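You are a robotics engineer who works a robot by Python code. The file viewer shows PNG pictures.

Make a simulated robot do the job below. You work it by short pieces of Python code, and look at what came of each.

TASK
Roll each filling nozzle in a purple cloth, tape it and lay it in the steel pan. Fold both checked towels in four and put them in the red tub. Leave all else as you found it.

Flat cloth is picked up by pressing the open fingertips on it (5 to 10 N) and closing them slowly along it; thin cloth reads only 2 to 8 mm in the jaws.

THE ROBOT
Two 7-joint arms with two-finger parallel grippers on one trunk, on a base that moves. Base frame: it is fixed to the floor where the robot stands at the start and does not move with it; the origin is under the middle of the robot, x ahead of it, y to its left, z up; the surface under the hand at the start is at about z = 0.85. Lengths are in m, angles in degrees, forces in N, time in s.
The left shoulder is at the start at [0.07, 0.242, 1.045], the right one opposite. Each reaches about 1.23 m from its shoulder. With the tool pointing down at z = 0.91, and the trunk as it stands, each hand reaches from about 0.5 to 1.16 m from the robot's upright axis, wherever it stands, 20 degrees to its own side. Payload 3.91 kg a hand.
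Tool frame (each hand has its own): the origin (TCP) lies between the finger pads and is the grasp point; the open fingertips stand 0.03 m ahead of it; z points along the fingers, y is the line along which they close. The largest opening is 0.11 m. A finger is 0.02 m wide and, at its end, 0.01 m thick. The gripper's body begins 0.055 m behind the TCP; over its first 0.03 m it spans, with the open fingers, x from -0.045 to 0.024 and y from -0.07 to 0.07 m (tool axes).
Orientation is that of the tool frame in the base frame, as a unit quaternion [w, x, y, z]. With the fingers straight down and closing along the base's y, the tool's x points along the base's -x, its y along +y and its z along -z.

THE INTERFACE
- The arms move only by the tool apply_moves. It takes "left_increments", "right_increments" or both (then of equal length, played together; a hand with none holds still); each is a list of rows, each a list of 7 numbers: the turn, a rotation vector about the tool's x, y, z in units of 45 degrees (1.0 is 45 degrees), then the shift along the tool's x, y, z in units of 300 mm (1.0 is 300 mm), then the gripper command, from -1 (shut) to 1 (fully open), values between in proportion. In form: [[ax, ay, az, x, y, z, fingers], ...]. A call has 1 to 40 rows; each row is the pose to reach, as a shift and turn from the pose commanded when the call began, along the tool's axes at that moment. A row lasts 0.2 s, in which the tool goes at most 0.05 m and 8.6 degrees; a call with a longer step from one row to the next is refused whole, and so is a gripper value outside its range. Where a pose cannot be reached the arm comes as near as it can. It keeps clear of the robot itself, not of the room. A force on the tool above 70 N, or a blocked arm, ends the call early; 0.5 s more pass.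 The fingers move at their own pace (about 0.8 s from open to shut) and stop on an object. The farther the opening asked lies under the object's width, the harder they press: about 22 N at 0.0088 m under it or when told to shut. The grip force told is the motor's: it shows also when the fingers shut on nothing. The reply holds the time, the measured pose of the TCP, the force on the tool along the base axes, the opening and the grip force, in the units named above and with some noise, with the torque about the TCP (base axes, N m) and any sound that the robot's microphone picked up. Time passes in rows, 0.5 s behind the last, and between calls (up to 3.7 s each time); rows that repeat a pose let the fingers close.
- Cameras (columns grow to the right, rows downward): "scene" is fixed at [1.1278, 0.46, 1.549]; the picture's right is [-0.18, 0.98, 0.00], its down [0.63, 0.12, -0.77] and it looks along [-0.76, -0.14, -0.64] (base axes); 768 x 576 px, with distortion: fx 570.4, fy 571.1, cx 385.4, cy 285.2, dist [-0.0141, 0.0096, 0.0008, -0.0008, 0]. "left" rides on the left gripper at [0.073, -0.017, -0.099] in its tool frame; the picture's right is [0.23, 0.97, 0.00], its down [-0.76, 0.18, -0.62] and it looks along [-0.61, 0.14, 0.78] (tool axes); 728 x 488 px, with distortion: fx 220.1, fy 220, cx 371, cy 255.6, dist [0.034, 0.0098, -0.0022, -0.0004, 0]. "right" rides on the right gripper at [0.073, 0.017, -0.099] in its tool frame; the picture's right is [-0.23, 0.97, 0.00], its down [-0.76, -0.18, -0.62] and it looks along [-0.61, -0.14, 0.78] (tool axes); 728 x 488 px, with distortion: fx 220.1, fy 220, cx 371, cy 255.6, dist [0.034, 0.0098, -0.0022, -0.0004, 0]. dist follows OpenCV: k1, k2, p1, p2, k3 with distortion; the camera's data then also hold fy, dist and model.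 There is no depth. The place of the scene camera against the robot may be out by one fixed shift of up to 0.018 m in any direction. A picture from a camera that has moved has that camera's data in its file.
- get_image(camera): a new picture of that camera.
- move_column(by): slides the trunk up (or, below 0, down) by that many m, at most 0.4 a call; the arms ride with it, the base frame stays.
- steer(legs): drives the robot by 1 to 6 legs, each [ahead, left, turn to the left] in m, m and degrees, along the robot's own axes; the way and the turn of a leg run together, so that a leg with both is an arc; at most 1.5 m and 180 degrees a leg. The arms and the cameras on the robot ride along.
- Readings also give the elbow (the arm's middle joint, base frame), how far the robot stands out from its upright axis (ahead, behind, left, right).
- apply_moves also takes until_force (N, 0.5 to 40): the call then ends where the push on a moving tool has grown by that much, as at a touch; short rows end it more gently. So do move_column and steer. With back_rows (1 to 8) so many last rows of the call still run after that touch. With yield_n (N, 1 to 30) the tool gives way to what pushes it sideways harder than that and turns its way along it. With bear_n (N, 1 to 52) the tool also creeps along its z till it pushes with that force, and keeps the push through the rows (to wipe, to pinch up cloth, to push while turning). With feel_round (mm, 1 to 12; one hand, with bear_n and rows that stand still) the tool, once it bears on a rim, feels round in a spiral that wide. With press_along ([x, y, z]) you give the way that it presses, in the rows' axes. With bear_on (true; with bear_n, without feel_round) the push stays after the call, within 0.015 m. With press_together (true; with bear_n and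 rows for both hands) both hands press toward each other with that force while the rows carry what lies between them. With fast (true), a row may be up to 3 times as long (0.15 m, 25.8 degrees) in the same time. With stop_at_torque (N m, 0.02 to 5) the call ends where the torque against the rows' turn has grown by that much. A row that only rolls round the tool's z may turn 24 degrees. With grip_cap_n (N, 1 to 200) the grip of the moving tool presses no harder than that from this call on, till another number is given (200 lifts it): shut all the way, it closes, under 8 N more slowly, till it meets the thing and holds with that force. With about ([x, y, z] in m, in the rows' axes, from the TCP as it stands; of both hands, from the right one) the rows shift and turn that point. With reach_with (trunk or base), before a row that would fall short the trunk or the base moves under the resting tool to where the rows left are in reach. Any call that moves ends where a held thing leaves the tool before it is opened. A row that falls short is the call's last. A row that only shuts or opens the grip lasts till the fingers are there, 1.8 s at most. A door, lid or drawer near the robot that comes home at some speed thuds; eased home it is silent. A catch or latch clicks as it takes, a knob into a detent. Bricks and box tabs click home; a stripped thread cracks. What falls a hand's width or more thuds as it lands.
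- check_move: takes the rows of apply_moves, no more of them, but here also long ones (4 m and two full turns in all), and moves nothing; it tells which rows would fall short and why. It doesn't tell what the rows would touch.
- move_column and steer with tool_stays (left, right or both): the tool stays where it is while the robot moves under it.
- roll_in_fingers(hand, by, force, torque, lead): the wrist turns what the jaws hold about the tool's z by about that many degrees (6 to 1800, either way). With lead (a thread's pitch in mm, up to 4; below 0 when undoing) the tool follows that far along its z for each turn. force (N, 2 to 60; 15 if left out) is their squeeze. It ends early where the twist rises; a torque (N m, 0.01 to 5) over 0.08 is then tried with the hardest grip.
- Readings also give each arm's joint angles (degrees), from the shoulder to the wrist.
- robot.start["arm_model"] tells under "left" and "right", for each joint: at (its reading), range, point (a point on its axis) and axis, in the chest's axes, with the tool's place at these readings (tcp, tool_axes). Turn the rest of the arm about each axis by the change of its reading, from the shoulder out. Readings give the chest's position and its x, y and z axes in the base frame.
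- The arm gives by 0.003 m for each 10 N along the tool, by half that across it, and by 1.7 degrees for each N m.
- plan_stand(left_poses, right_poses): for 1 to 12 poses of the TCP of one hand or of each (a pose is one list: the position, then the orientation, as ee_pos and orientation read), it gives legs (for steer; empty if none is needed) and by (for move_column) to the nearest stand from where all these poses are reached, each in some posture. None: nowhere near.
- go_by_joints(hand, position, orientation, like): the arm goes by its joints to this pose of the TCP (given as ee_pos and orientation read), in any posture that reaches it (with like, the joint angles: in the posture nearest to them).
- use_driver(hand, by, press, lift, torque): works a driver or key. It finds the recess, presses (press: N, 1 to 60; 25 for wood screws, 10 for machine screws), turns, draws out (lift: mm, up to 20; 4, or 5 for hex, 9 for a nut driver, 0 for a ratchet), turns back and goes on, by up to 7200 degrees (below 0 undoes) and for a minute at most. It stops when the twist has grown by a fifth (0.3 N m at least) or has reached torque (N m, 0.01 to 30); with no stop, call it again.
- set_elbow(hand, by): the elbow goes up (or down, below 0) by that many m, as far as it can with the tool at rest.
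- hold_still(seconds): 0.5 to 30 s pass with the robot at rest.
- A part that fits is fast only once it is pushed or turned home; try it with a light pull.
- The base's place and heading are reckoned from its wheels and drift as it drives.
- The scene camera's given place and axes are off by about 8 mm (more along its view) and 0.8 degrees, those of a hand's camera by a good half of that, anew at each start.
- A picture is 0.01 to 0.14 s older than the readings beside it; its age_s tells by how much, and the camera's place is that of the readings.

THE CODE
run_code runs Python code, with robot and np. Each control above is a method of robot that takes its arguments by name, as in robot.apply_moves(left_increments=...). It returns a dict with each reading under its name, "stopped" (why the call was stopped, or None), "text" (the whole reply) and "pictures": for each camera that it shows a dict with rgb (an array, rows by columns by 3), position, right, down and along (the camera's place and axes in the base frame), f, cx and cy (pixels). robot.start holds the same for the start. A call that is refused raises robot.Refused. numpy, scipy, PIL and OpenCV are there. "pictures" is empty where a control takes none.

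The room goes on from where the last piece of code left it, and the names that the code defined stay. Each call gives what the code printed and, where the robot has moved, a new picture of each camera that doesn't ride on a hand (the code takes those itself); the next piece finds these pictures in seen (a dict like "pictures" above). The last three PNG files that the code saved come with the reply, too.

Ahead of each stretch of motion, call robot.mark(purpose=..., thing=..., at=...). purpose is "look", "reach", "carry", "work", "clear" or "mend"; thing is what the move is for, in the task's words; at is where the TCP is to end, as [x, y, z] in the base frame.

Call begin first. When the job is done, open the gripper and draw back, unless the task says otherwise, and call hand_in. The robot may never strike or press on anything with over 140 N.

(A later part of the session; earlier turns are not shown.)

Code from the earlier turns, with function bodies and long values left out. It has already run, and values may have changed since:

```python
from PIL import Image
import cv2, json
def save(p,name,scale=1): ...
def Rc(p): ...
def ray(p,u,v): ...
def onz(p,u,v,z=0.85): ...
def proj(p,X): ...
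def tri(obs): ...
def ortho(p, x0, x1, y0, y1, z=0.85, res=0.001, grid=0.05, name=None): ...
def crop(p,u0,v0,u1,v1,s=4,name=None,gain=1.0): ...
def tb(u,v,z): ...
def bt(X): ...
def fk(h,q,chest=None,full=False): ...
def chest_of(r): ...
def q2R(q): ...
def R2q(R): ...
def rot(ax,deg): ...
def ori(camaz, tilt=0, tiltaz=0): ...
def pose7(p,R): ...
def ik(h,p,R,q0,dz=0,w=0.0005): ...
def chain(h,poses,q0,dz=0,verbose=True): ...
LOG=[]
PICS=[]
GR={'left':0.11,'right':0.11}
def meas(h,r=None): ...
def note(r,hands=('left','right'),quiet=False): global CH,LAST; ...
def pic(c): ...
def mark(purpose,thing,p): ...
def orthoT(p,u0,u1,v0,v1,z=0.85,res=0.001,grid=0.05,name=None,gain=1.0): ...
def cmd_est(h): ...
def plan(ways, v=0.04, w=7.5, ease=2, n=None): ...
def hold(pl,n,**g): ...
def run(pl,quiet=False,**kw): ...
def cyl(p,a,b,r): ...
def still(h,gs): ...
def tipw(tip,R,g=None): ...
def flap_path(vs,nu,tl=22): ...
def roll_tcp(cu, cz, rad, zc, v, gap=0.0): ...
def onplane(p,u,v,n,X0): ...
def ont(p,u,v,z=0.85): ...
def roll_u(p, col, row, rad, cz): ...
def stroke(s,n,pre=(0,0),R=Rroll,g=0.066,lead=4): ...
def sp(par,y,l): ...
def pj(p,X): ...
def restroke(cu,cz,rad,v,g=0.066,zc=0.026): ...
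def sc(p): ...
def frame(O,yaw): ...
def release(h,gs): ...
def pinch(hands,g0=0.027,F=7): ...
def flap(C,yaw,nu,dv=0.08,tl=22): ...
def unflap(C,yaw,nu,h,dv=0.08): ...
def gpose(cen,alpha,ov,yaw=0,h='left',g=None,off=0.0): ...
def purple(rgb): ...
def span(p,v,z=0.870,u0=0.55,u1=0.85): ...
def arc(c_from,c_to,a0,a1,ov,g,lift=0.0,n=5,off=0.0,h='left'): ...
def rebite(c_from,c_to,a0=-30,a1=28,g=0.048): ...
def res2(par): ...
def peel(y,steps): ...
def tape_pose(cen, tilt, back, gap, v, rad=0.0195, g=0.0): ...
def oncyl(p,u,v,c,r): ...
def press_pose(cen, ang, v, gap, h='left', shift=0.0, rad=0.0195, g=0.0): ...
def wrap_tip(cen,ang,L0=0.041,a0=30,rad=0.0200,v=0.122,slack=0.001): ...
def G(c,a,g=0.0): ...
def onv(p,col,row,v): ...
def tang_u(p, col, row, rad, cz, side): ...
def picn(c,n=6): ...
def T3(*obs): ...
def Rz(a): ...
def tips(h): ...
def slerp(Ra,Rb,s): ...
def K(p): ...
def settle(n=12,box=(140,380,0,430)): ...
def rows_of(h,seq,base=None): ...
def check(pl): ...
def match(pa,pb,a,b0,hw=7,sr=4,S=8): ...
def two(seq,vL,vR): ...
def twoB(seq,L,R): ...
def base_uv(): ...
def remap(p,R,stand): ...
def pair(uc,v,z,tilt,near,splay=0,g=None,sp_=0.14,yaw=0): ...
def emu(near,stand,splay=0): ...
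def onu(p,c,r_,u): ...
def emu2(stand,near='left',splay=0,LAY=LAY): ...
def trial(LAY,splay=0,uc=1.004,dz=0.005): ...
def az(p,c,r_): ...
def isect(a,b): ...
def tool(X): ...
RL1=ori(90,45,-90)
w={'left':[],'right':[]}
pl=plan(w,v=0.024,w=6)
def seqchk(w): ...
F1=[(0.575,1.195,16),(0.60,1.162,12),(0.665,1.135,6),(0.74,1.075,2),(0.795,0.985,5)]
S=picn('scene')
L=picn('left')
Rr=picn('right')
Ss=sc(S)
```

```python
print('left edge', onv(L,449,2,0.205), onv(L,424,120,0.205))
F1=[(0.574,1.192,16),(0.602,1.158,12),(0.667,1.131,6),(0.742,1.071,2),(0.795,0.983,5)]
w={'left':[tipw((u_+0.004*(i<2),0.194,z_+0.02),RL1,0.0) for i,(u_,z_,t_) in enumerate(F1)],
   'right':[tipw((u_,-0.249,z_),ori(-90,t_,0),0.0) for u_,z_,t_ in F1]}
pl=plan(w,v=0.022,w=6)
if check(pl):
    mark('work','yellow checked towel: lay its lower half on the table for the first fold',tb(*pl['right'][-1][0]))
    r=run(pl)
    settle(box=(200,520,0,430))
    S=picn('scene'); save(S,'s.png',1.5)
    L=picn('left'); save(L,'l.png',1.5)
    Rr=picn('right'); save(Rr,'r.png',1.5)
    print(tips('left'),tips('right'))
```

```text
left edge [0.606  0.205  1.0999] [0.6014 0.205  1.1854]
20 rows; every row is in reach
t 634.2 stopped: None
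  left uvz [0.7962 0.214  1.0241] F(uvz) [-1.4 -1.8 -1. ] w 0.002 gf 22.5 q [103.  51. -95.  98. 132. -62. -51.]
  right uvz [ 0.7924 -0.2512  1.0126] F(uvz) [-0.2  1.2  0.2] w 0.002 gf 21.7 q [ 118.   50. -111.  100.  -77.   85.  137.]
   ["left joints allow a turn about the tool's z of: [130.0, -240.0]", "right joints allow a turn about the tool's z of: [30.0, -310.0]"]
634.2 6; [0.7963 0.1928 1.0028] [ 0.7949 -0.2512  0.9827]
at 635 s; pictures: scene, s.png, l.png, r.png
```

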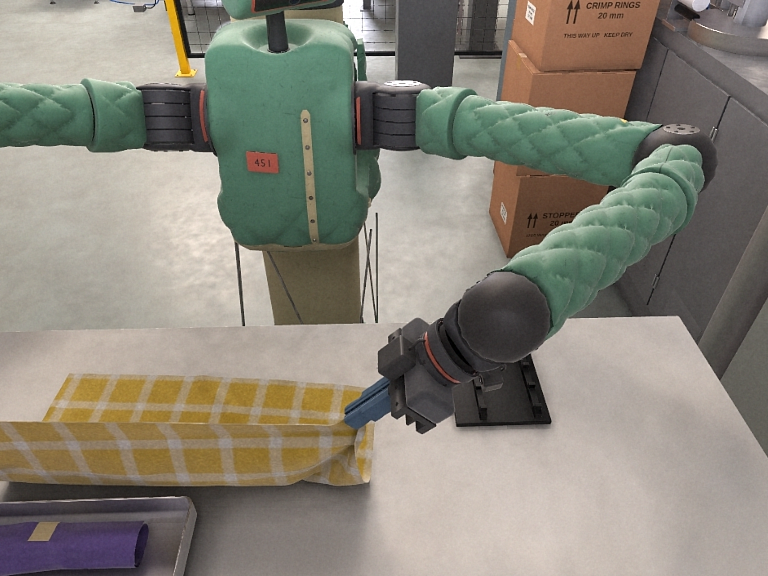

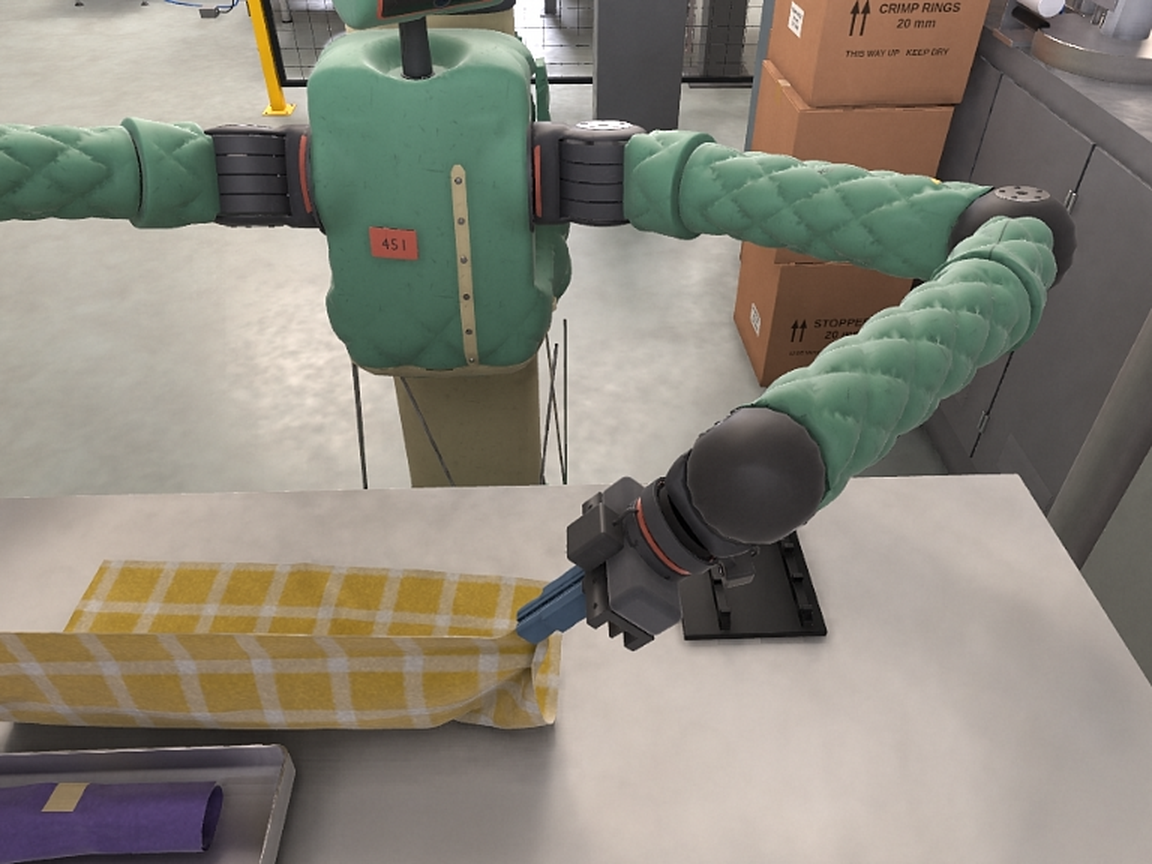

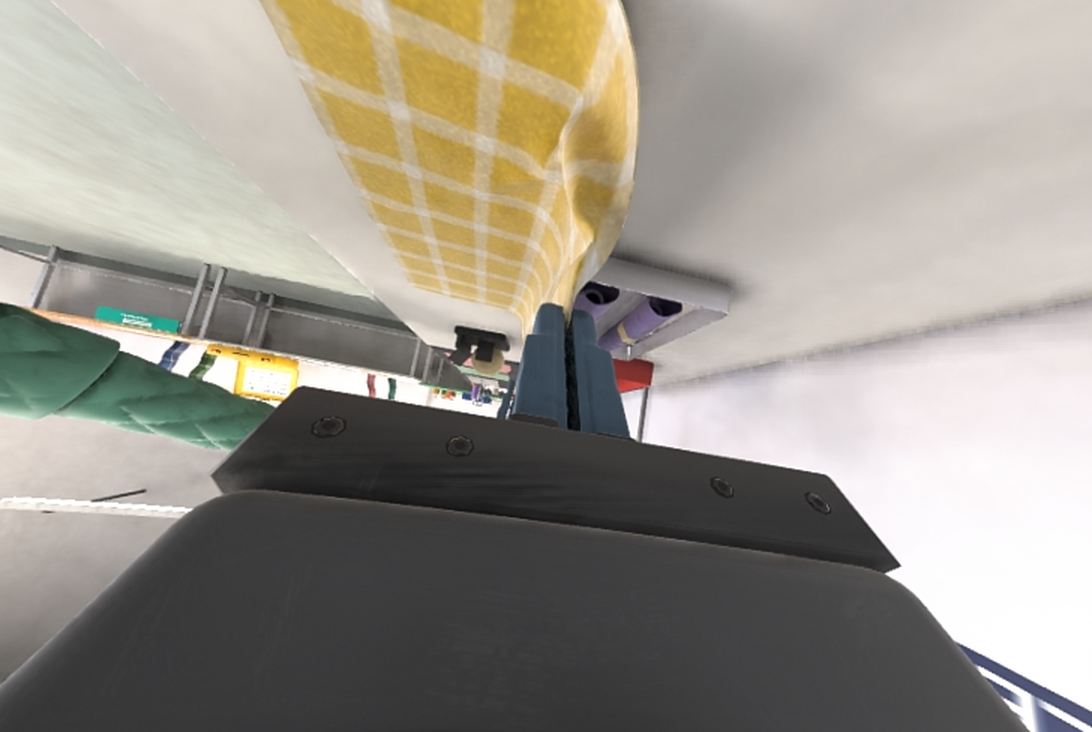

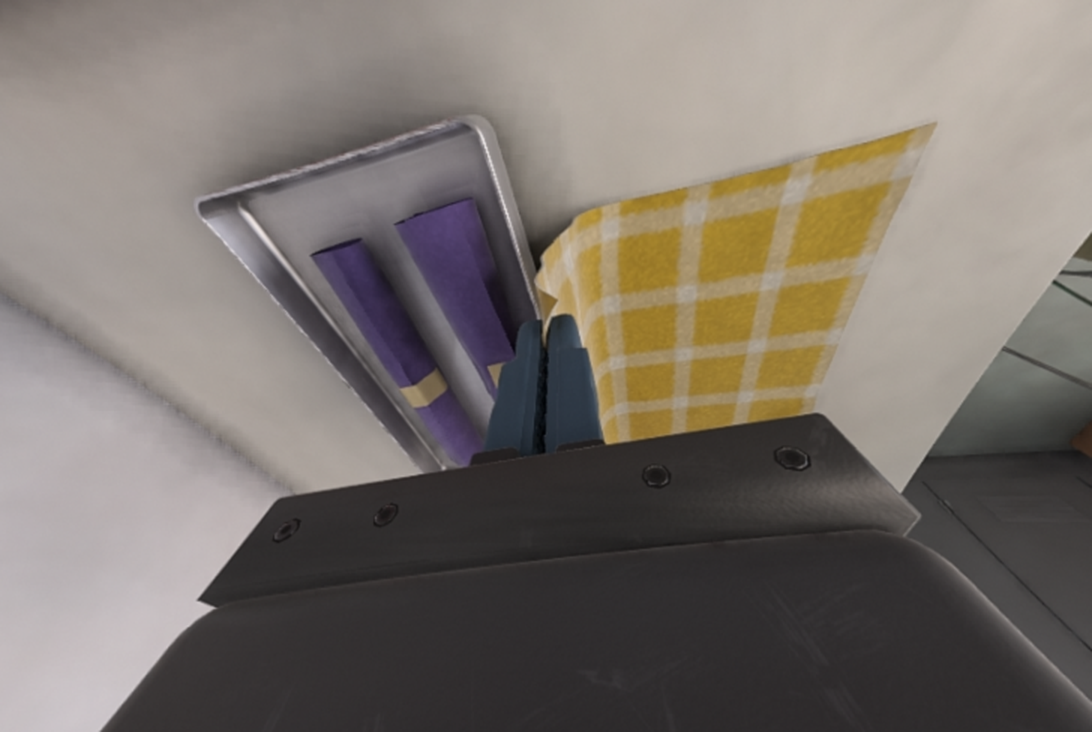

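```python
Ss=sc(S)
print('right corner: hand',ont(Rr,624,82,0.852),'scene',ont(Ss,70,374,0.852))
for c,r_ in [(150,375),(200,376),(250,379),(300,383),(340,386),(362,388)]: print('scene edge',ont(Ss,c,r_,0.852))
for c,r_ in [(175,1),(200,52),(225,100),(250,145),(274,188)]: print('left cam edge',ont(L,c,r_,0.852))
print('left short edge',ont(Ss,374,425,0.852),ont(Ss,371,478,0.86))
print('right short edge',ont(Rr,500,114,0.852),ont(Rr,400,138,0.855))
crop(S,300,360,420,500,7,'s.png')
orthoT(L,0.5,0.9,-0.35,0.3,0.852,0.0008,0.05,'l.png')
orthoT(Ss,0.5,0.9,-0.35,0.4,0.852,0.0008,0.05,'r.png')
```

```text
right corner: hand [ 0.5905 -0.2664  0.852 ] scene [ 0.5875 -0.2637  0.852 ]
scene edge [ 0.5935 -0.1344  0.852 ]
scene edge [ 0.5981 -0.0538  0.852 ]
scene edge [0.6068 0.0271 0.852 ]
scene edge [0.6174 0.1073 0.852 ]
scene edge [0.6254 0.1705 0.852 ]
scene edge [0.6305 0.205  0.852 ]
left cam edge [0.6231 0.1485 0.852 ]
left cam edge [0.6179 0.1106 0.852 ]
left cam edge [0.6125 0.0539 0.852 ]
left cam edge [ 0.6072 -0.0381  0.852 ]
left cam edge [ 0.5979 -0.216   0.852 ]
left short edge [0.7009 0.2227 0.852 ] [0.7923 0.2174 0.86  ]
right short edge [ 0.6786 -0.2689  0.852 ] [ 0.7713 -0.2711  0.855 ]
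at 635 s; pictures: s.png, l.png, r.png
```

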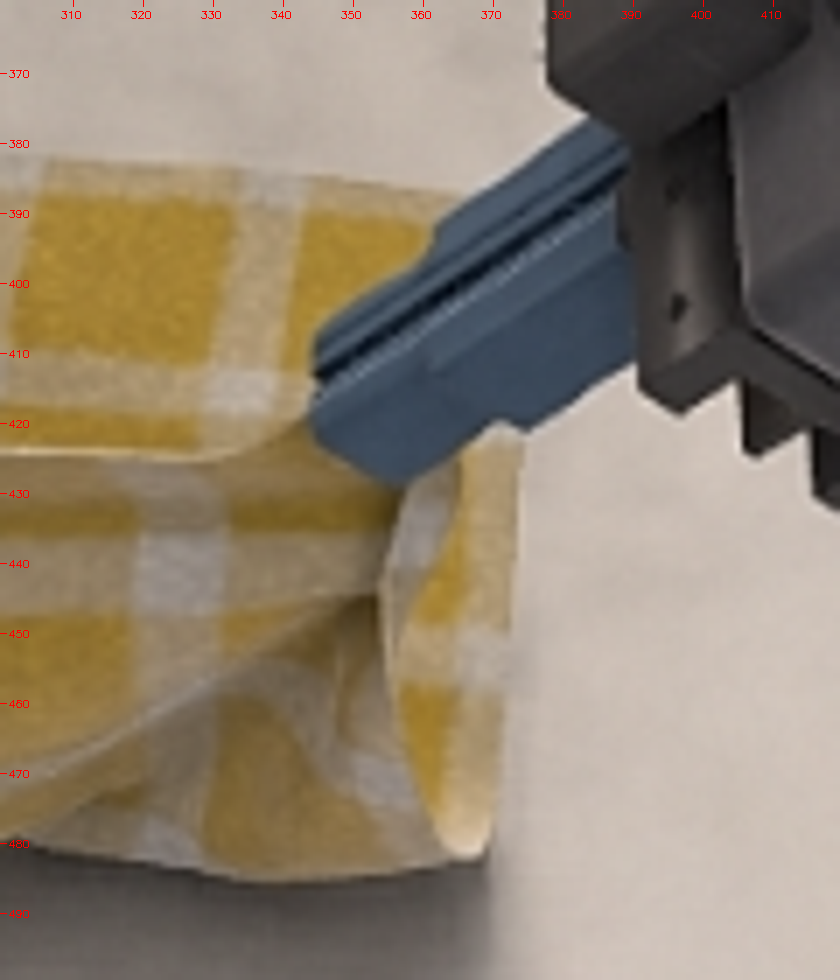

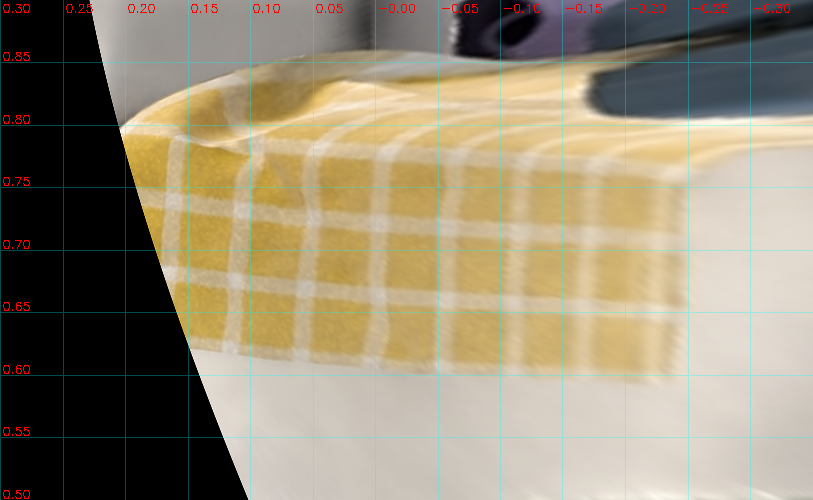

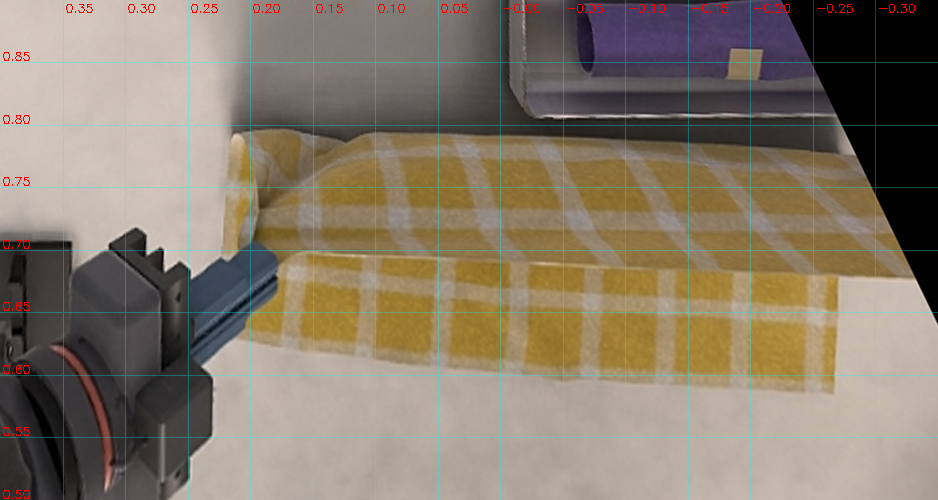

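```python
RLe=ori(35,45,-55)
LT=np.array([0.637,0.201]); RT=np.array([0.617,-0.242])
w={'left':[tipw((LT[0]+du,LT[1]-0.05*du,z_),slerp(RL1,RLe,s),0.0) for du,z_,s in [(0.126,0.974,0.4),(0.058,0.926,0.8),(0.012,0.884,1),(0,0.869,1)]],
   'right':[tipw((RT[0]+du,RT[1]-0.05*du,z_),ori(-90-5*s,t_,-5*s),0.0) for du,z_,t_,s in [(0.115,0.955,22,0.4),(0.055,0.915,38,0.8),(0.012,0.882,45,1),(0,0.869,45,1)]]}
pl=plan(w,v=0.018,w=6)
if check(pl):
    mark('work','yellow checked towel: first fold, edge onto edge',tb(*pl['right'][-1][0]))
    r=run(pl)
    settle(box=(300,520,0,430))
    S=picn('scene'); L=picn('left'); save(L,'l.png',1.5)
    Rr=picn('right'); save(Rr,'r.png',1.5)
    crop(S,0,320,440,520,3,'s.png')
    print(tips('left'),tips('right'))
```

```text
17 rows; every row is in reach
t 638.6 stopped: None
  left uvz [0.6251 0.2187 0.8902] F(uvz) [-0.4 -0.6 -1. ] w 0.002 gf 22.2 q [  98.   66. -102.  132.   78.  -40.  -74.]
  right uvz [ 0.5959 -0.2397  0.8898] F(uvz) [-0.4  0.5  0.4] w 0.002 gf 21.5 q [  86.   70.  -89.  144. -138.   82.  173.]
   ["left joints allow a turn about the tool's z of: [100.0, -250.0]", "right joints allow a turn about the tool's z of: [0.0, -360.0]"]
638.6 0; [0.6372 0.2013 0.869 ] [ 0.6171 -0.2416  0.8686]
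at 639 s; pictures: scene, l.png, r.png, s.png
```

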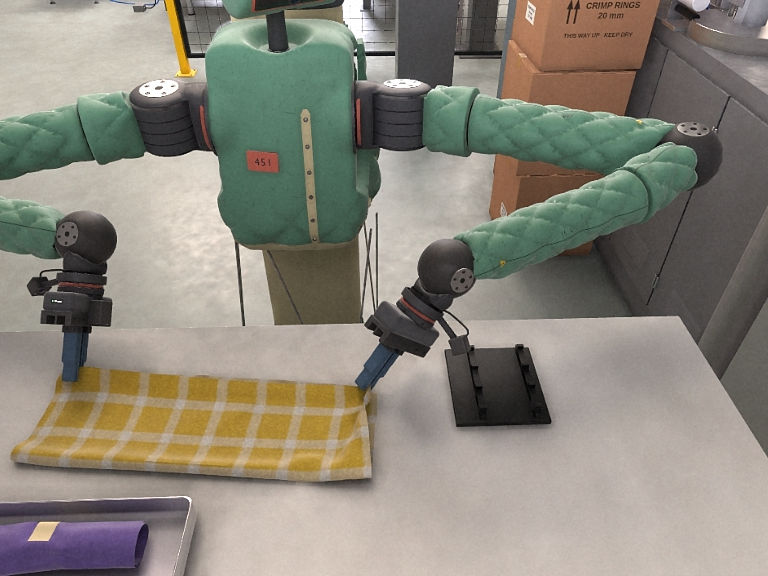

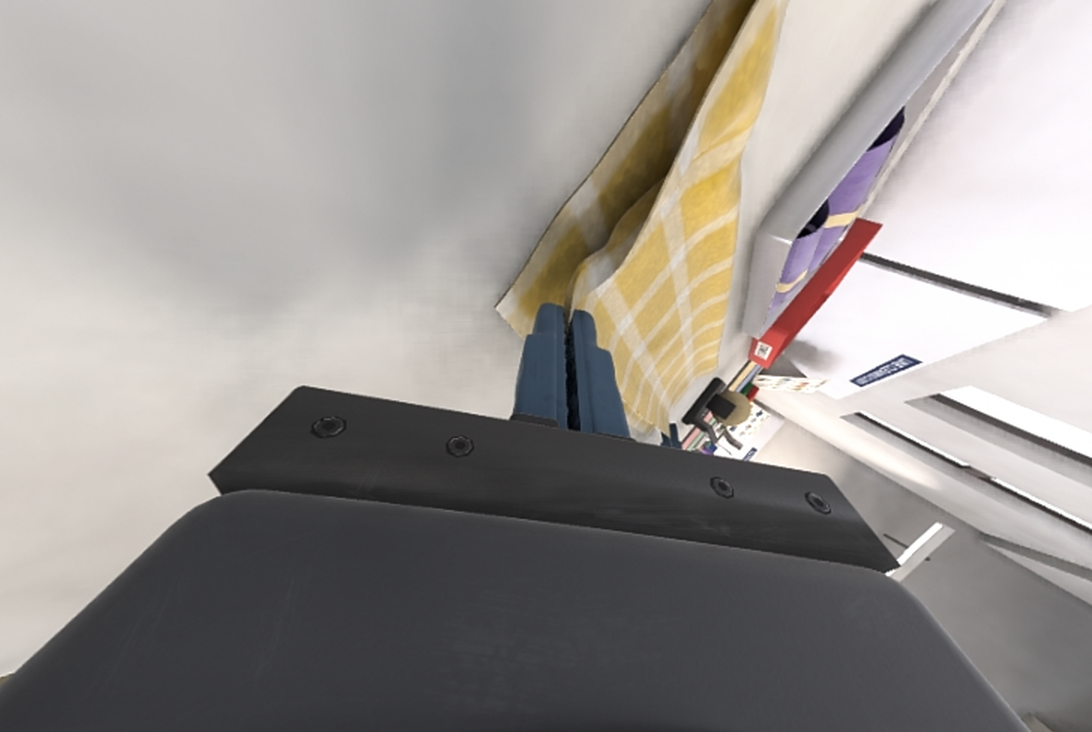

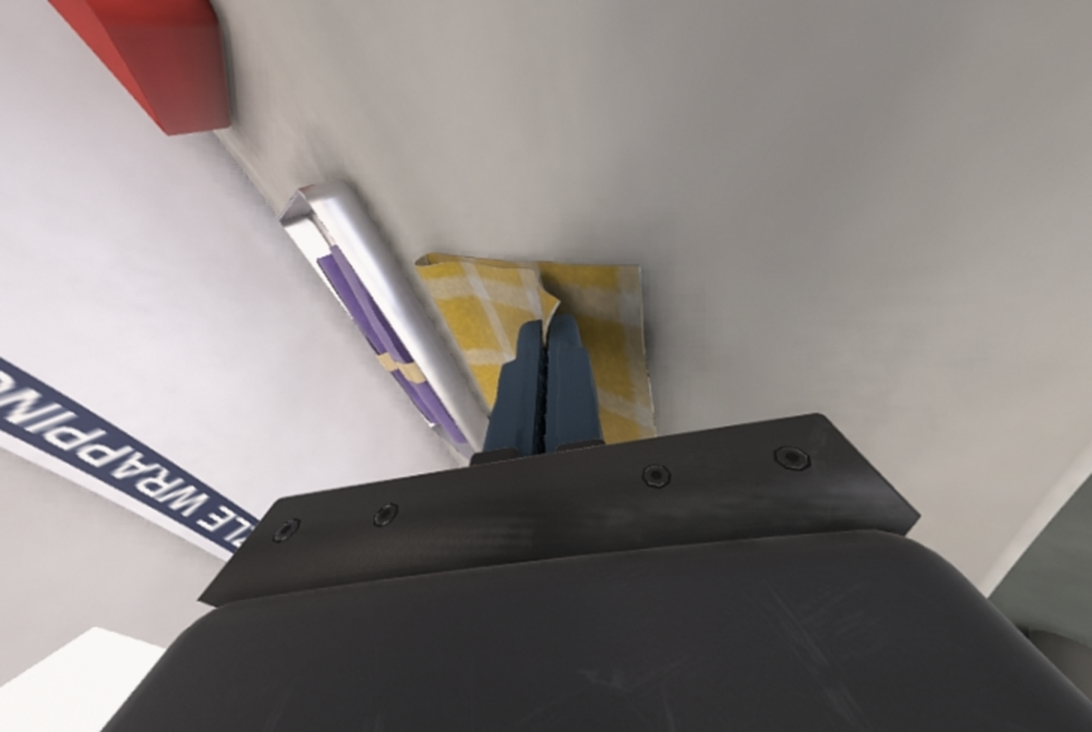

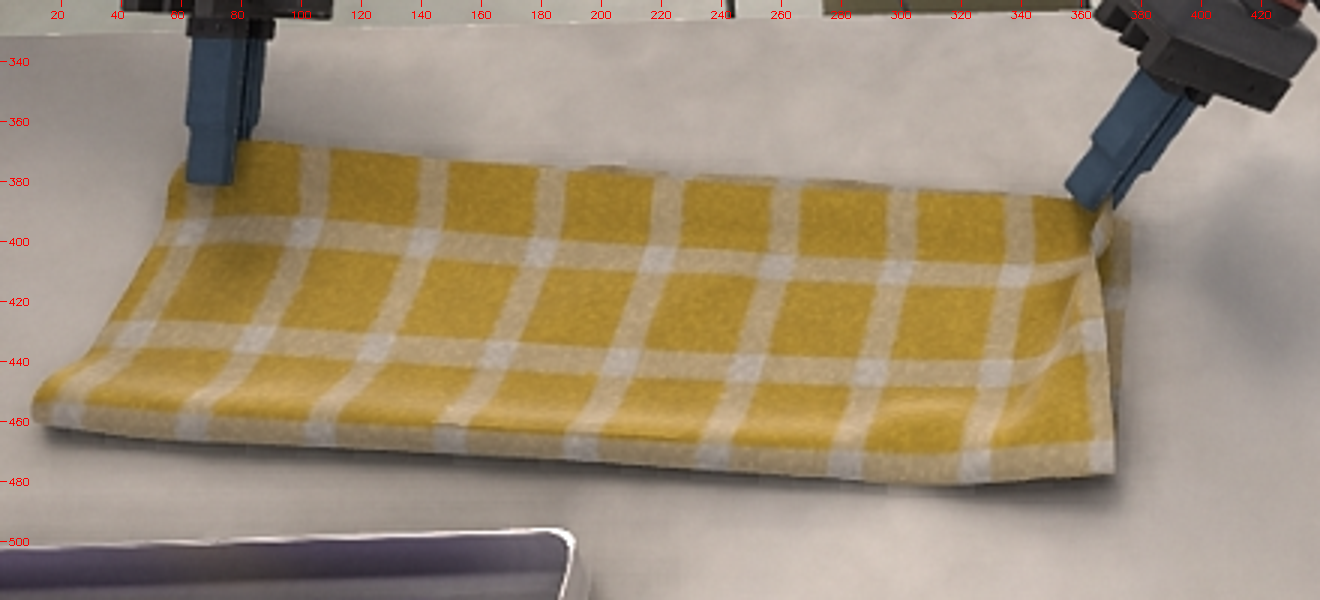

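```python
Ss=sc(S)
print('lower right corner',ont(Rr,427,177,0.852),'lower left corner',ont(L,331,204,0.852))
print('top edge', [ont(Ss,c,r_,z_) for c,r_,z_ in [(85,367,0.885),(150,373,0.87),(220,378,0.865),(300,383,0.865),(350,386,0.87)]])
print('fold',[ont(Ss,c,r_,0.858) for c,r_ in [(13,458),(100,465),(200,472),(300,478),(370,476)]])
for i,x in enumerate(LOG):
    if 't' in x and x['t'] and 400<x['t']<540 and 'left_ee_pos' in x and 'right_ee_pos' in x:
        print(i,x['t'],bt(x['left_ee_pos']),x['left_grip_width'],x['left_grasp_force'],np.round(bt(x['left_wrist_force'])[2],1),'|',bt(x['right_ee_pos']),x['right_grip_width'],x['right_grasp_force'],np.round(bt(x['right_wrist_force'])[2],1))
```

```text
lower right corner [ 0.5795 -0.2666  0.852 ] lower left corner [0.632  0.2254 0.852 ]
top edge [array([ 0.6036, -0.2229,  0.885 ]), array([ 0.6055, -0.1263,  0.87  ]), array([ 0.6147, -0.0164,  0.865 ]), array([0.6286, 0.1094, 0.865 ]), array([0.6411, 0.1872, 0.87  ])]
fold [array([ 0.7455, -0.2783,  0.858 ]), array([ 0.7602, -0.1537,  0.858 ]), array([ 0.7751, -0.0141,  0.858 ]), array([0.7882, 0.1221, 0.858 ]), array([0.7881, 0.2161, 0.858 ])]
143 405.3 [0.639  0.0991 1.4713] 0.002 21.9 -1.3 | [ 0.6255 -0.0553  1.0866] 0.0025 22.2 -0.5
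144 406.6 [0.639  0.0989 1.4713] 0.002 22.1 -1.1 | [ 0.6265 -0.0562  1.0868] 0.0316 0.0 -0.8
145 408.9 [0.6389 0.0992 1.4713] 0.002 22.0 -1.2 | [ 0.6385 -0.1676  1.1201] 0.0356 0.0 -0.6
146 420.5 [0.6391 0.1004 1.476 ] 0.002 22.0 -1.1 | [ 0.6382 -0.168   1.1197] 0.0356 0.1 -0.9
147 427.0 [0.6392 0.1033 1.4744] 0.002 21.9 -1.4 | [ 0.6381 -0.1679  1.1198] 0.0356 0.0 -0.8
148 440.4 [0.6401 0.0795 1.4553] 0.002 22.4 -0.8 | [ 0.6384 -0.1681  1.1196] 0.0356 0.2 -0.8
149 449.9 [0.6396 0.1166 1.4746] 0.002 21.7 -1.3 | [ 0.6384 -0.1489  1.0077] 0.0356 0.0 -0.8
150 456.8 [0.6393 0.1169 1.4748] 0.002 22.2 -1.4 | [ 0.5903 -0.0395  0.9819] 0.0445 0.1 -0.9
151 458.3 [0.6392 0.1176 1.4748] 0.002 21.8 -1.3 | [0.6027 0.0215 1.0005] 0.0543 0.0 -0.8
152 459.2 [0.6394 0.1177 1.4747] 0.002 22.3 -1.4 | [0.5876 0.0306 1.0105] 0.0543 0.1 -0.8
153 460.7 [0.6393 0.1182 1.4747] 0.002 22.4 -1.3 | [0.5974 0.083  1.0207] 0.0311 0.1 -0.6
154 463.1 [0.6394 0.118  1.4747] 0.002 21.9 -1.4 | [0.5968 0.0782 1.0015] 0.0311 0.1 -0.6
155 466.1 [0.6394 0.1181 1.4746] 0.002 22.8 -1.3 | [0.5993 0.0862 1.0209] 0.0311 0.1 -1.0
156 468.0 [0.6392 0.1183 1.4747] 0.002 22.2 -1.2 | [0.5982 0.0885 1.0231] 0.002 22.1 -0.8
157 475.3 [0.561  0.2034 1.2878] 0.002 22.3 -0.5 | [ 0.5613 -0.2599  1.2886] 0.002 22.1 -0.2
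158 481.1 [0.7928 0.2043 1.0163] 0.002 21.9 -0.5 | [ 0.7911 -0.2697  1.0146] 0.002 21.7 0.1
159 484.8 [0.5979 0.1985 0.8891] 0.002 21.8 -0.5 | [ 0.6203 -0.2768  0.8894] 0.002 22.0 0.1
160 487.9 [0.5795 0.1987 0.993 ] 0.0347 0.0 -0.7 | [ 0.6015 -0.2773  0.9929] 0.035 0.1 0.1
161 491.7 [ 0.6161 -0.0449  0.8857] 0.0515 0.1 -0.5 | [ 0.7555 -0.0436  0.8851] 0.0521 0.1 0.3
162 507.0 [ 0.6166 -0.0453  0.883 ] 0.0064 7.1 7.3 | [ 0.7553 -0.0436  0.8818] 0.0062 7.9 5.3
163 513.3 [ 0.6175 -0.0452  0.8837] 0.0031 2.3 -0.2 | [ 0.7551 -0.0437  0.8822] 0.0039 22.2 0.6
164 513.8 [ 0.6175 -0.0452  0.8837] 0.0031 1.7 0.1 | [ 0.7551 -0.0437  0.8822] 0.0039 21.9 0.7
165 514.1 [ 0.6175 -0.0452  0.8837] 0.0031 1.9 0.0 | [ 0.7551 -0.0437  0.8822] 0.0039 21.8 0.6
166 514.6 [ 0.6175 -0.0452  0.8837] 0.0031 2.5 0.0 | [ 0.7551 -0.0437  0.8822] 0.0039 22.1 0.6
167 515.5 [ 0.6176 -0.0451  0.8839] 0.0025 22.0 -0.1 | [ 0.7551 -0.0438  0.8822] 0.0039 22.0 0.7
168 517.3 [ 0.6145 -0.0451  0.9404] 0.0025 22.5 -0.8 | [ 0.7552 -0.0436  0.9404] 0.0039 22.3 -0.3
169 518.8 [ 0.6176 -0.0473  0.8998] 0.0434 0.1 -0.4 | [ 0.7552 -0.0437  0.9403] 0.0039 22.1 -0.2
170 522.1 [ 0.6181 -0.0597  0.8884] 0.0048 5.0 2.7 | [ 0.7549 -0.0439  0.9404] 0.0039 21.9 -0.6
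171 523.7 [ 0.6184 -0.0587  0.8903] 0.0042 22.4 0.6 | [ 0.7551 -0.044   0.9405] 0.0039 22.1 -0.2
172 525.7 [ 0.6174 -0.0439  0.9743] 0.0042 22.1 -0.8 | [ 0.7556 -0.0423  0.9802] 0.0039 21.9 0.0
173 529.4 [ 0.7286 -0.0596  1.2462] 0.0039 22.0 -1.1 | [ 0.8674 -0.0613  1.2501] 0.0039 22.6 -0.3
174 534.5 [ 0.9139 -0.6303  1.2451] 0.0039 22.1 -1.0 | [ 1.0525 -0.6311  1.2498] 0.0039 21.9 -0.4
at 639 s; pictures: none, as the robot has not moved
```

```python
def old(t,c):
    ps=[p for p in PICS if p.get('t')==t and p['cam']==c]
    if not ps: return None
    q=dict(ps[-1]); q['rgb']=np.mean([p['rgb'].astype(float) for p in ps],0).round().astype(np.uint8); return q
print(sorted({(p['t'],p['cam']) for p in PICS if p.get('t') and 485<p['t']<535}))
ims=[]
for t in (491.7,507.0,513.3,515.5,517.3,518.8):
    q=old(t,'left')
    if q is not None:
        a=crop(q,290,140,470,260,4,gain=1.3); cv2.putText(a,str(t),(300,460),0,1,(255,255,0),2); ims.append(a)
print(len(ims))
while len(ims)%2: ims.append(ims[-1]*0)
Image.fromarray(np.vstack([np.hstack(ims[i:i+2]) for i in range(0,len(ims),2)])).save('l.png')
```

```text
[(487.9, 'left'), (487.9, 'right'), (487.9, 'scene'), (491.7, 'left'), (491.7, 'right'), (491.7, 'scene'), (513.3, 'left'), (513.3, 'right'), (513.3, 'scene'), (515.5, 'left'), (517.3, 'left'), (517.3, 'right'), (517.3, 'scene'), (518.8, 'left'), (518.8, 'right'), (522.1, 'left'), (523.7, 'left'), (525.7, 'left'), (525.7, 'right'), (525.7, 'scene'), (529.4, 'left'), (529.4, 'right'), (529.4, 'scene'), (534.5, 'left'), (534.5, 'right')]
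5
at 639 s; pictures: l.png
```

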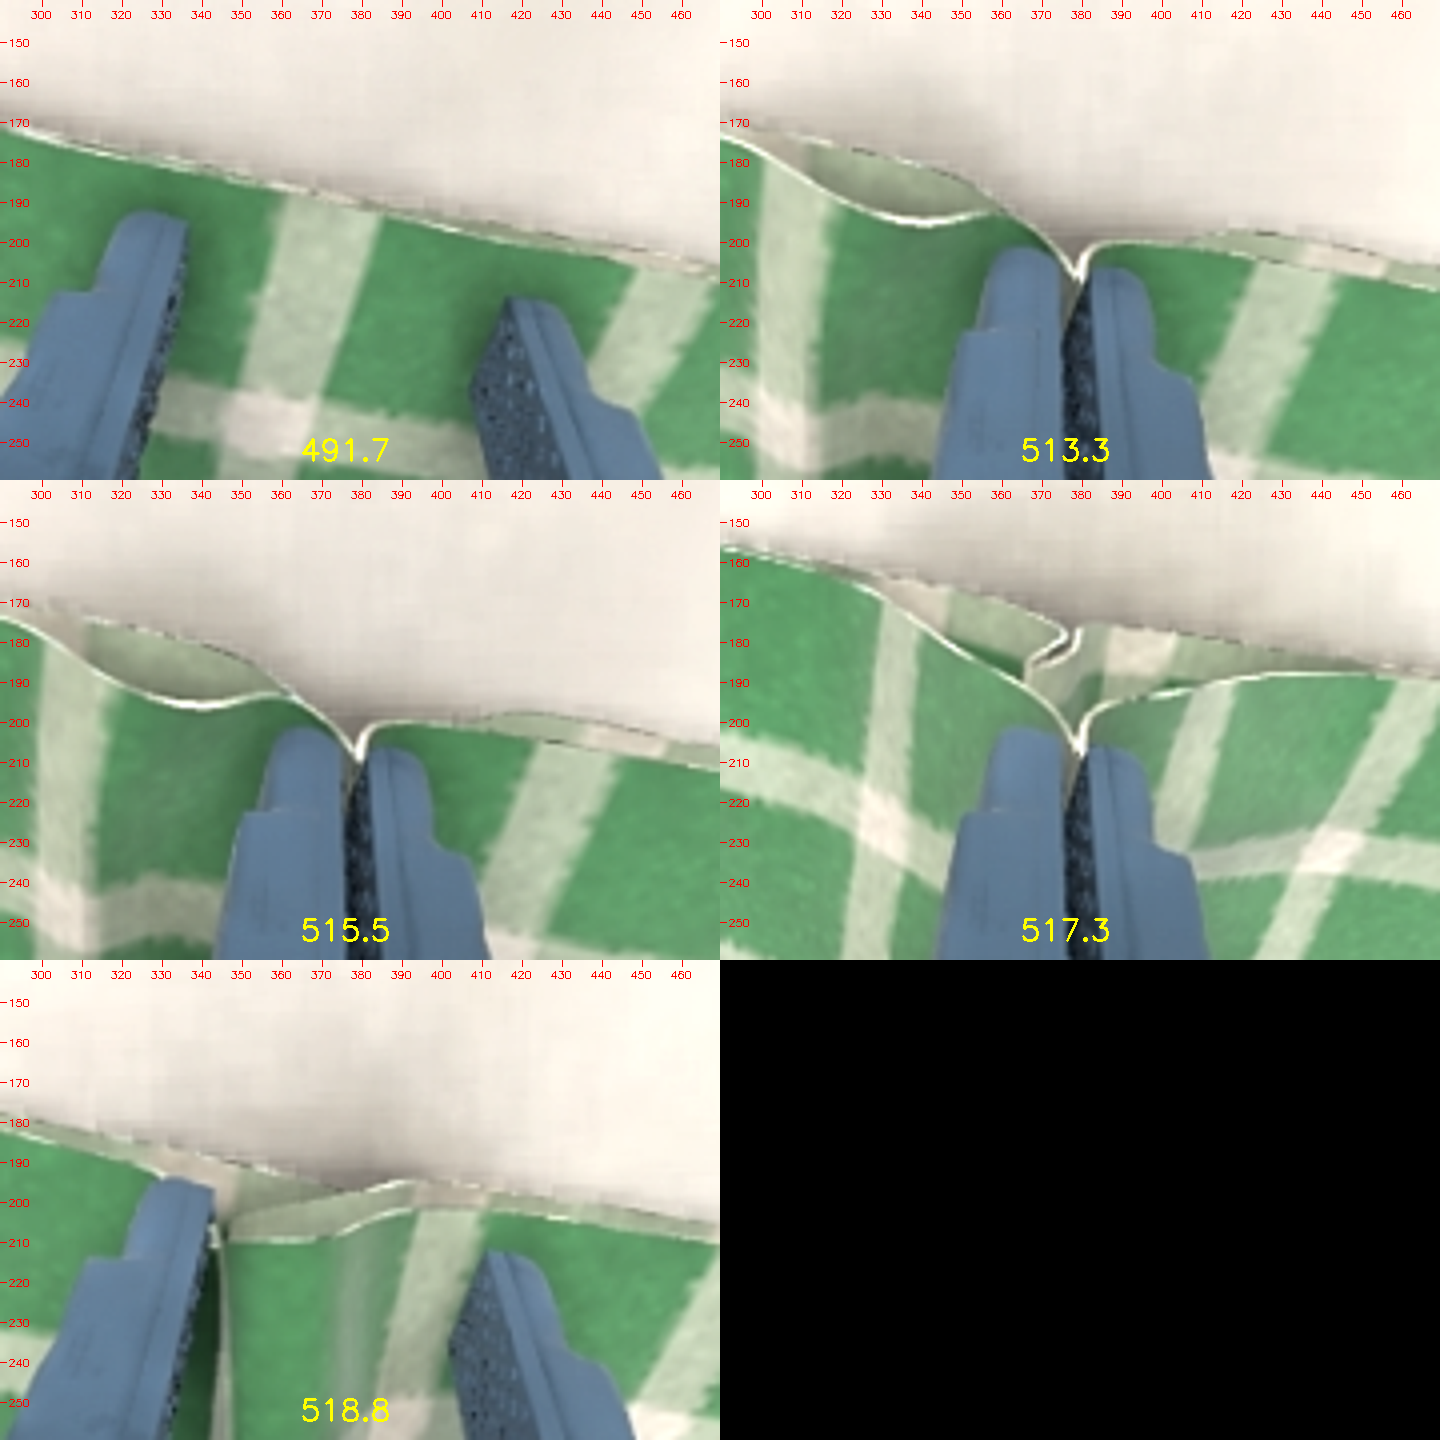

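```python
tl,tr=tips('left'),tips('right')
RN=ori(175); RF=ori(-5)
N_=np.array([0.629,-0.023]); F_=np.array([0.760,-0.034])
RRe=ori(-95,45,-5)
w={'left':[tipw(tl,RLe,0.016),
           tipw(tl+[-0.012,0.017,0.02],RLe,0.018),
           tipw(tl+[-0.016,0.021,0.056],ori(42,36,-55),0.025),
           tipw((0.622,0.13,0.965),ori(105,15,-55),0.055),
           tipw((N_[0],N_[1],0.915),RN,0.075)],
   'right':[tipw(tr,RRe,0.016),
           tipw(tr+[-0.019,0.002,0.02],ori(-93,38,-5),0.018),
           tipw(tr+[-0.024,0.002,0.056],ori(-87,27,-5),0.025),
           tipw((0.70,-0.16,0.965),ori(-48,10,-5),0.055),
           tipw((F_[0],F_[1],0.915),RF,0.075)]}
pl1=plan({h:x[:1] for h,x in w.items()},n=2)
GRs=dict(GR); GR['left']=GR['right']=0.016
pl2=plan({h:x[1:] for h,x in w.items()},v=[0.012,0.02,0.04,0.04],w=7.5)
GR.update(GRs)
pl={h:[(pl1[h][-1][0],pl1[h][-1][1],0.016)]*2+pl2[h] for h in w}
print(check(pl))
low={'left':pl['left'][::3]+[tipw((N_[0],N_[1],0.856),RN,0.075)],'right':pl['right'][::3]+[tipw((F_[0],F_[1],0.856),RF,0.075)]}
seqchk(low)
```

```text
27 rows; every row is in reach
True
every row is in reach
at 639 s; pictures: scene
```

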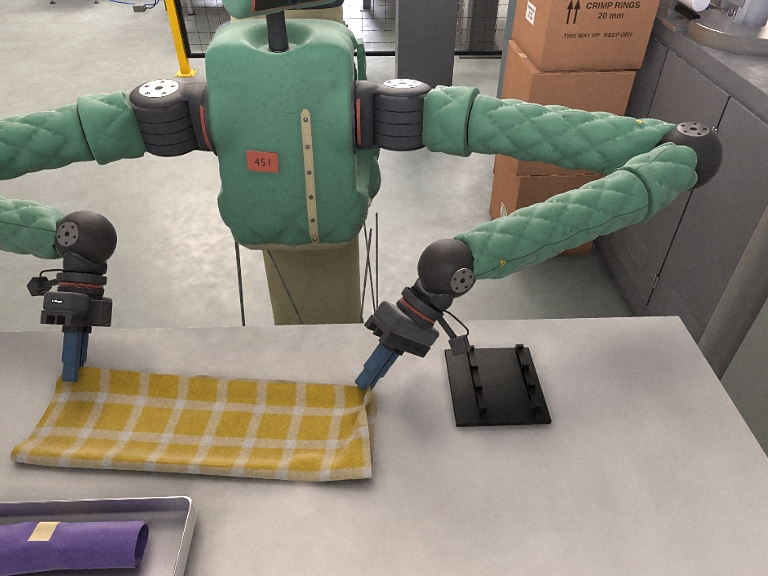

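```python
GR['left']=GR['right']=0.016
pl2=plan({h:x[1:3] for h,x in w.items()},v=[0.012,0.02],w=7.5,ease=1)
GR.update(GRs)
pl={h:[(pl1[h][-1][0],pl1[h][-1][1],0.016)]*2+pl2[h] for h in w}
mark('clear','yellow checked towel: let go after the first fold',tb(*pl['right'][-1][0]))
r=run(pl)
settle(box=(300,520,0,430))
S=picn('scene'); L=picn('left'); save(L,'l.png',1.5)
Rr=picn('right'); save(Rr,'r.png',1.5)
crop(S,0,320,440,520,3,'s.png')
print(tips('left'),tips('right'))
```

```text
t 641.4 stopped: None
  left uvz [0.6115 0.2372 0.9496] F(uvz) [-0.4 -0.  -1.1] w 0.0241 gf 0.1 q [ 106.   66. -100.  132.   89.  -54.  -70.]
  right uvz [ 0.579  -0.2384  0.9509] F(uvz) [-0.3  0.1  0.5] w 0.0241 gf 0.1 q [  93.   69.  -83.  140. -108.   89.  157.]
   ["left joints allow a turn about the tool's z of: [100.0, -240.0]", "right joints allow a turn about the tool's z of: [10.0, -330.0]"]
641.4 0; [0.6218 0.2229 0.9253] [ 0.5926 -0.2396  0.9242]
at 641 s; pictures: scene, l.png, r.png, s.png
```

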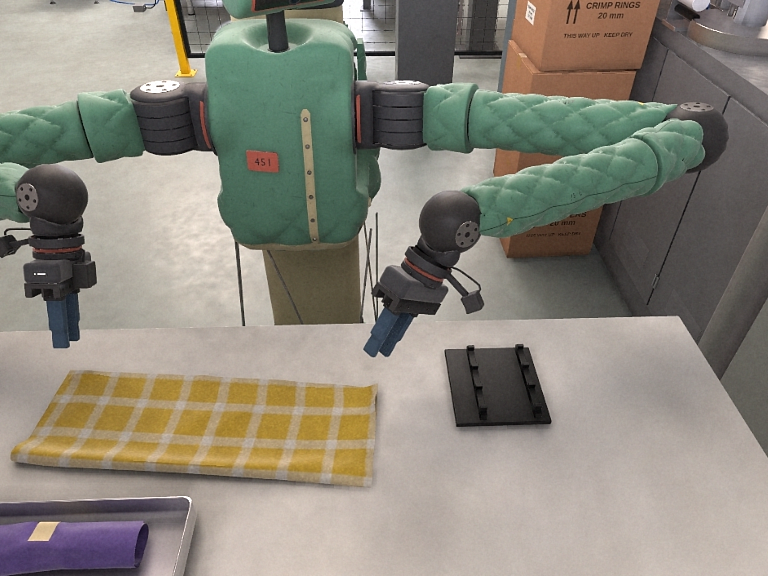

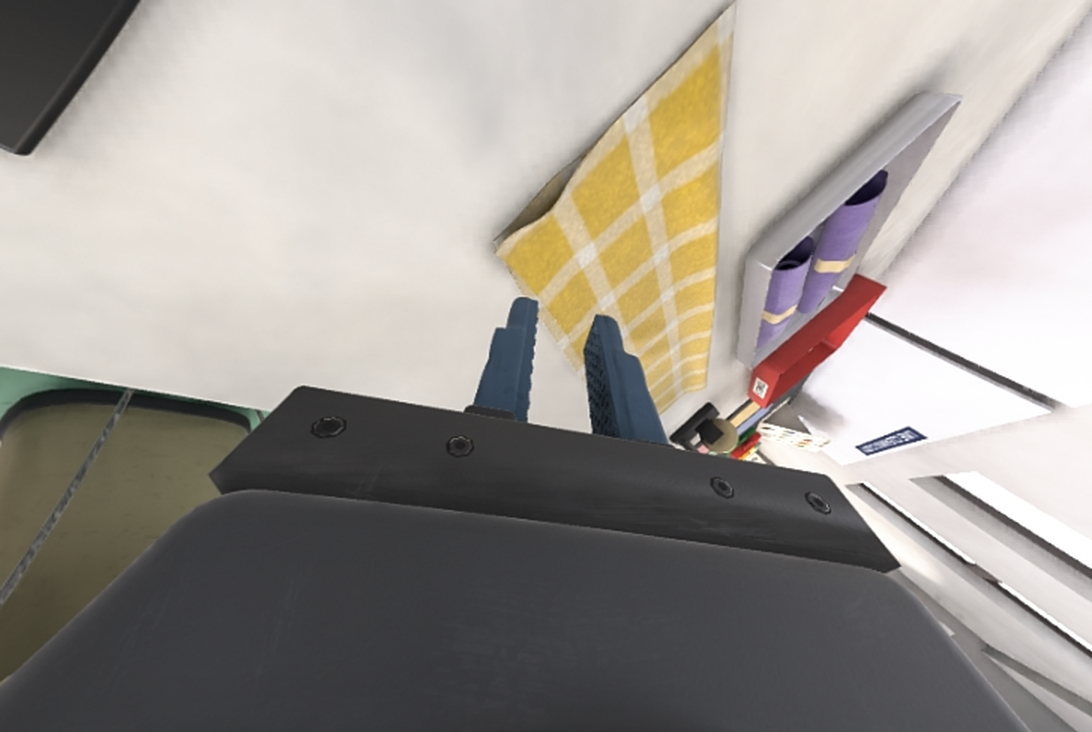

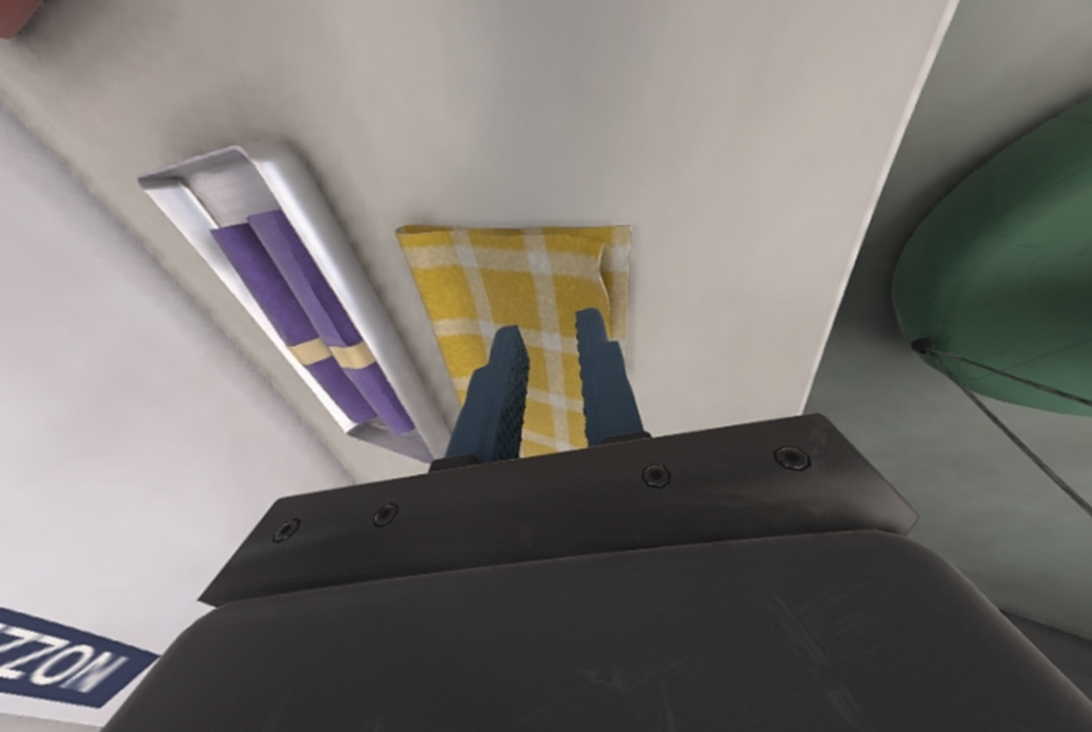

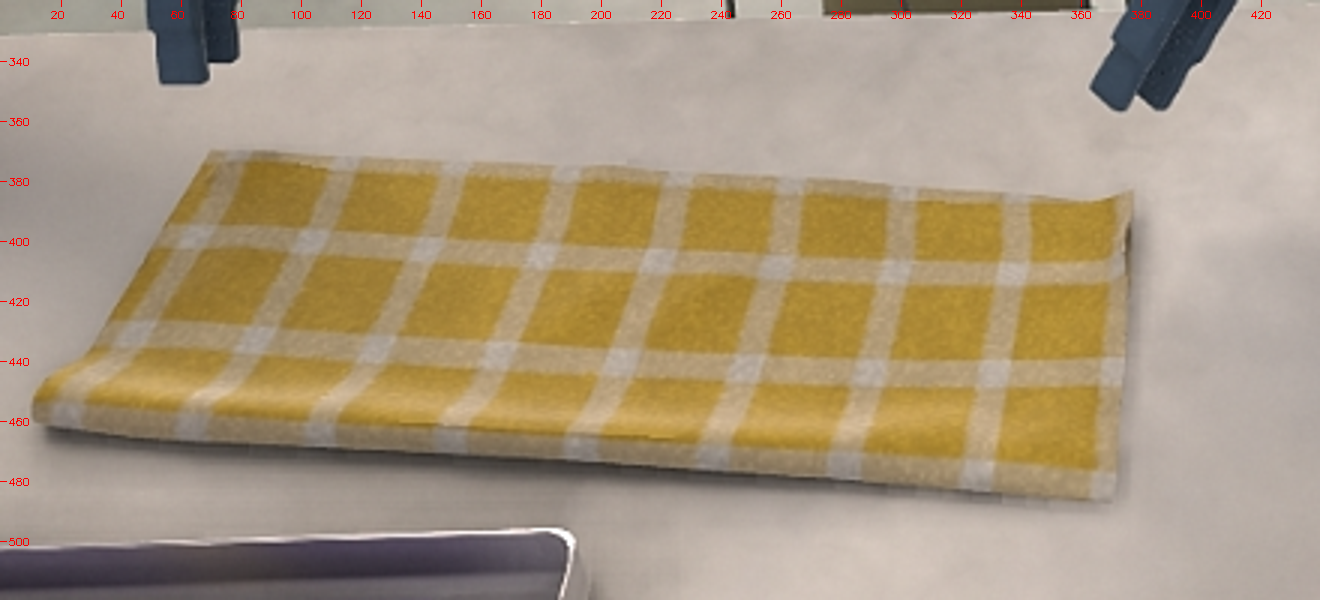

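```python
Ss=sc(S)
print('near R',ont(Rr,420,150,0.852),'far R',ont(Rr,265,153,0.856),'near L',ont(L,329,163,0.853),'far L',ont(L,488,2,0.855))
print('scene', [ont(Ss,c,r_,z_) for c,r_,z_ in [(70,370,0.852),(377,389,0.853),(372,485,0.853),(12,458,0.858),(225,377,0.852),(224,381,0.854),(190,471,0.856)]])
orthoT(Ss,0.55,0.85,-0.32,0.28,0.854,0.0005,0.05,'s.png')
```

```text
near R [ 0.5814 -0.2664  0.852 ] far R [ 0.755  -0.2733  0.856 ] near L [0.6297 0.2253 0.853 ] far L [0.7891 0.2171 0.855 ]
scene [array([ 0.5789, -0.2671,  0.852 ]), array([0.6341, 0.2284, 0.853 ]), array([0.7985, 0.2186, 0.853 ]), array([ 0.7455, -0.2797,  0.858 ]), array([ 0.6014, -0.0134,  0.852 ]), array([ 0.6114, -0.0128,  0.854 ]), array([ 0.7719, -0.0288,  0.856 ])]
at 641 s; pictures: s.png
```

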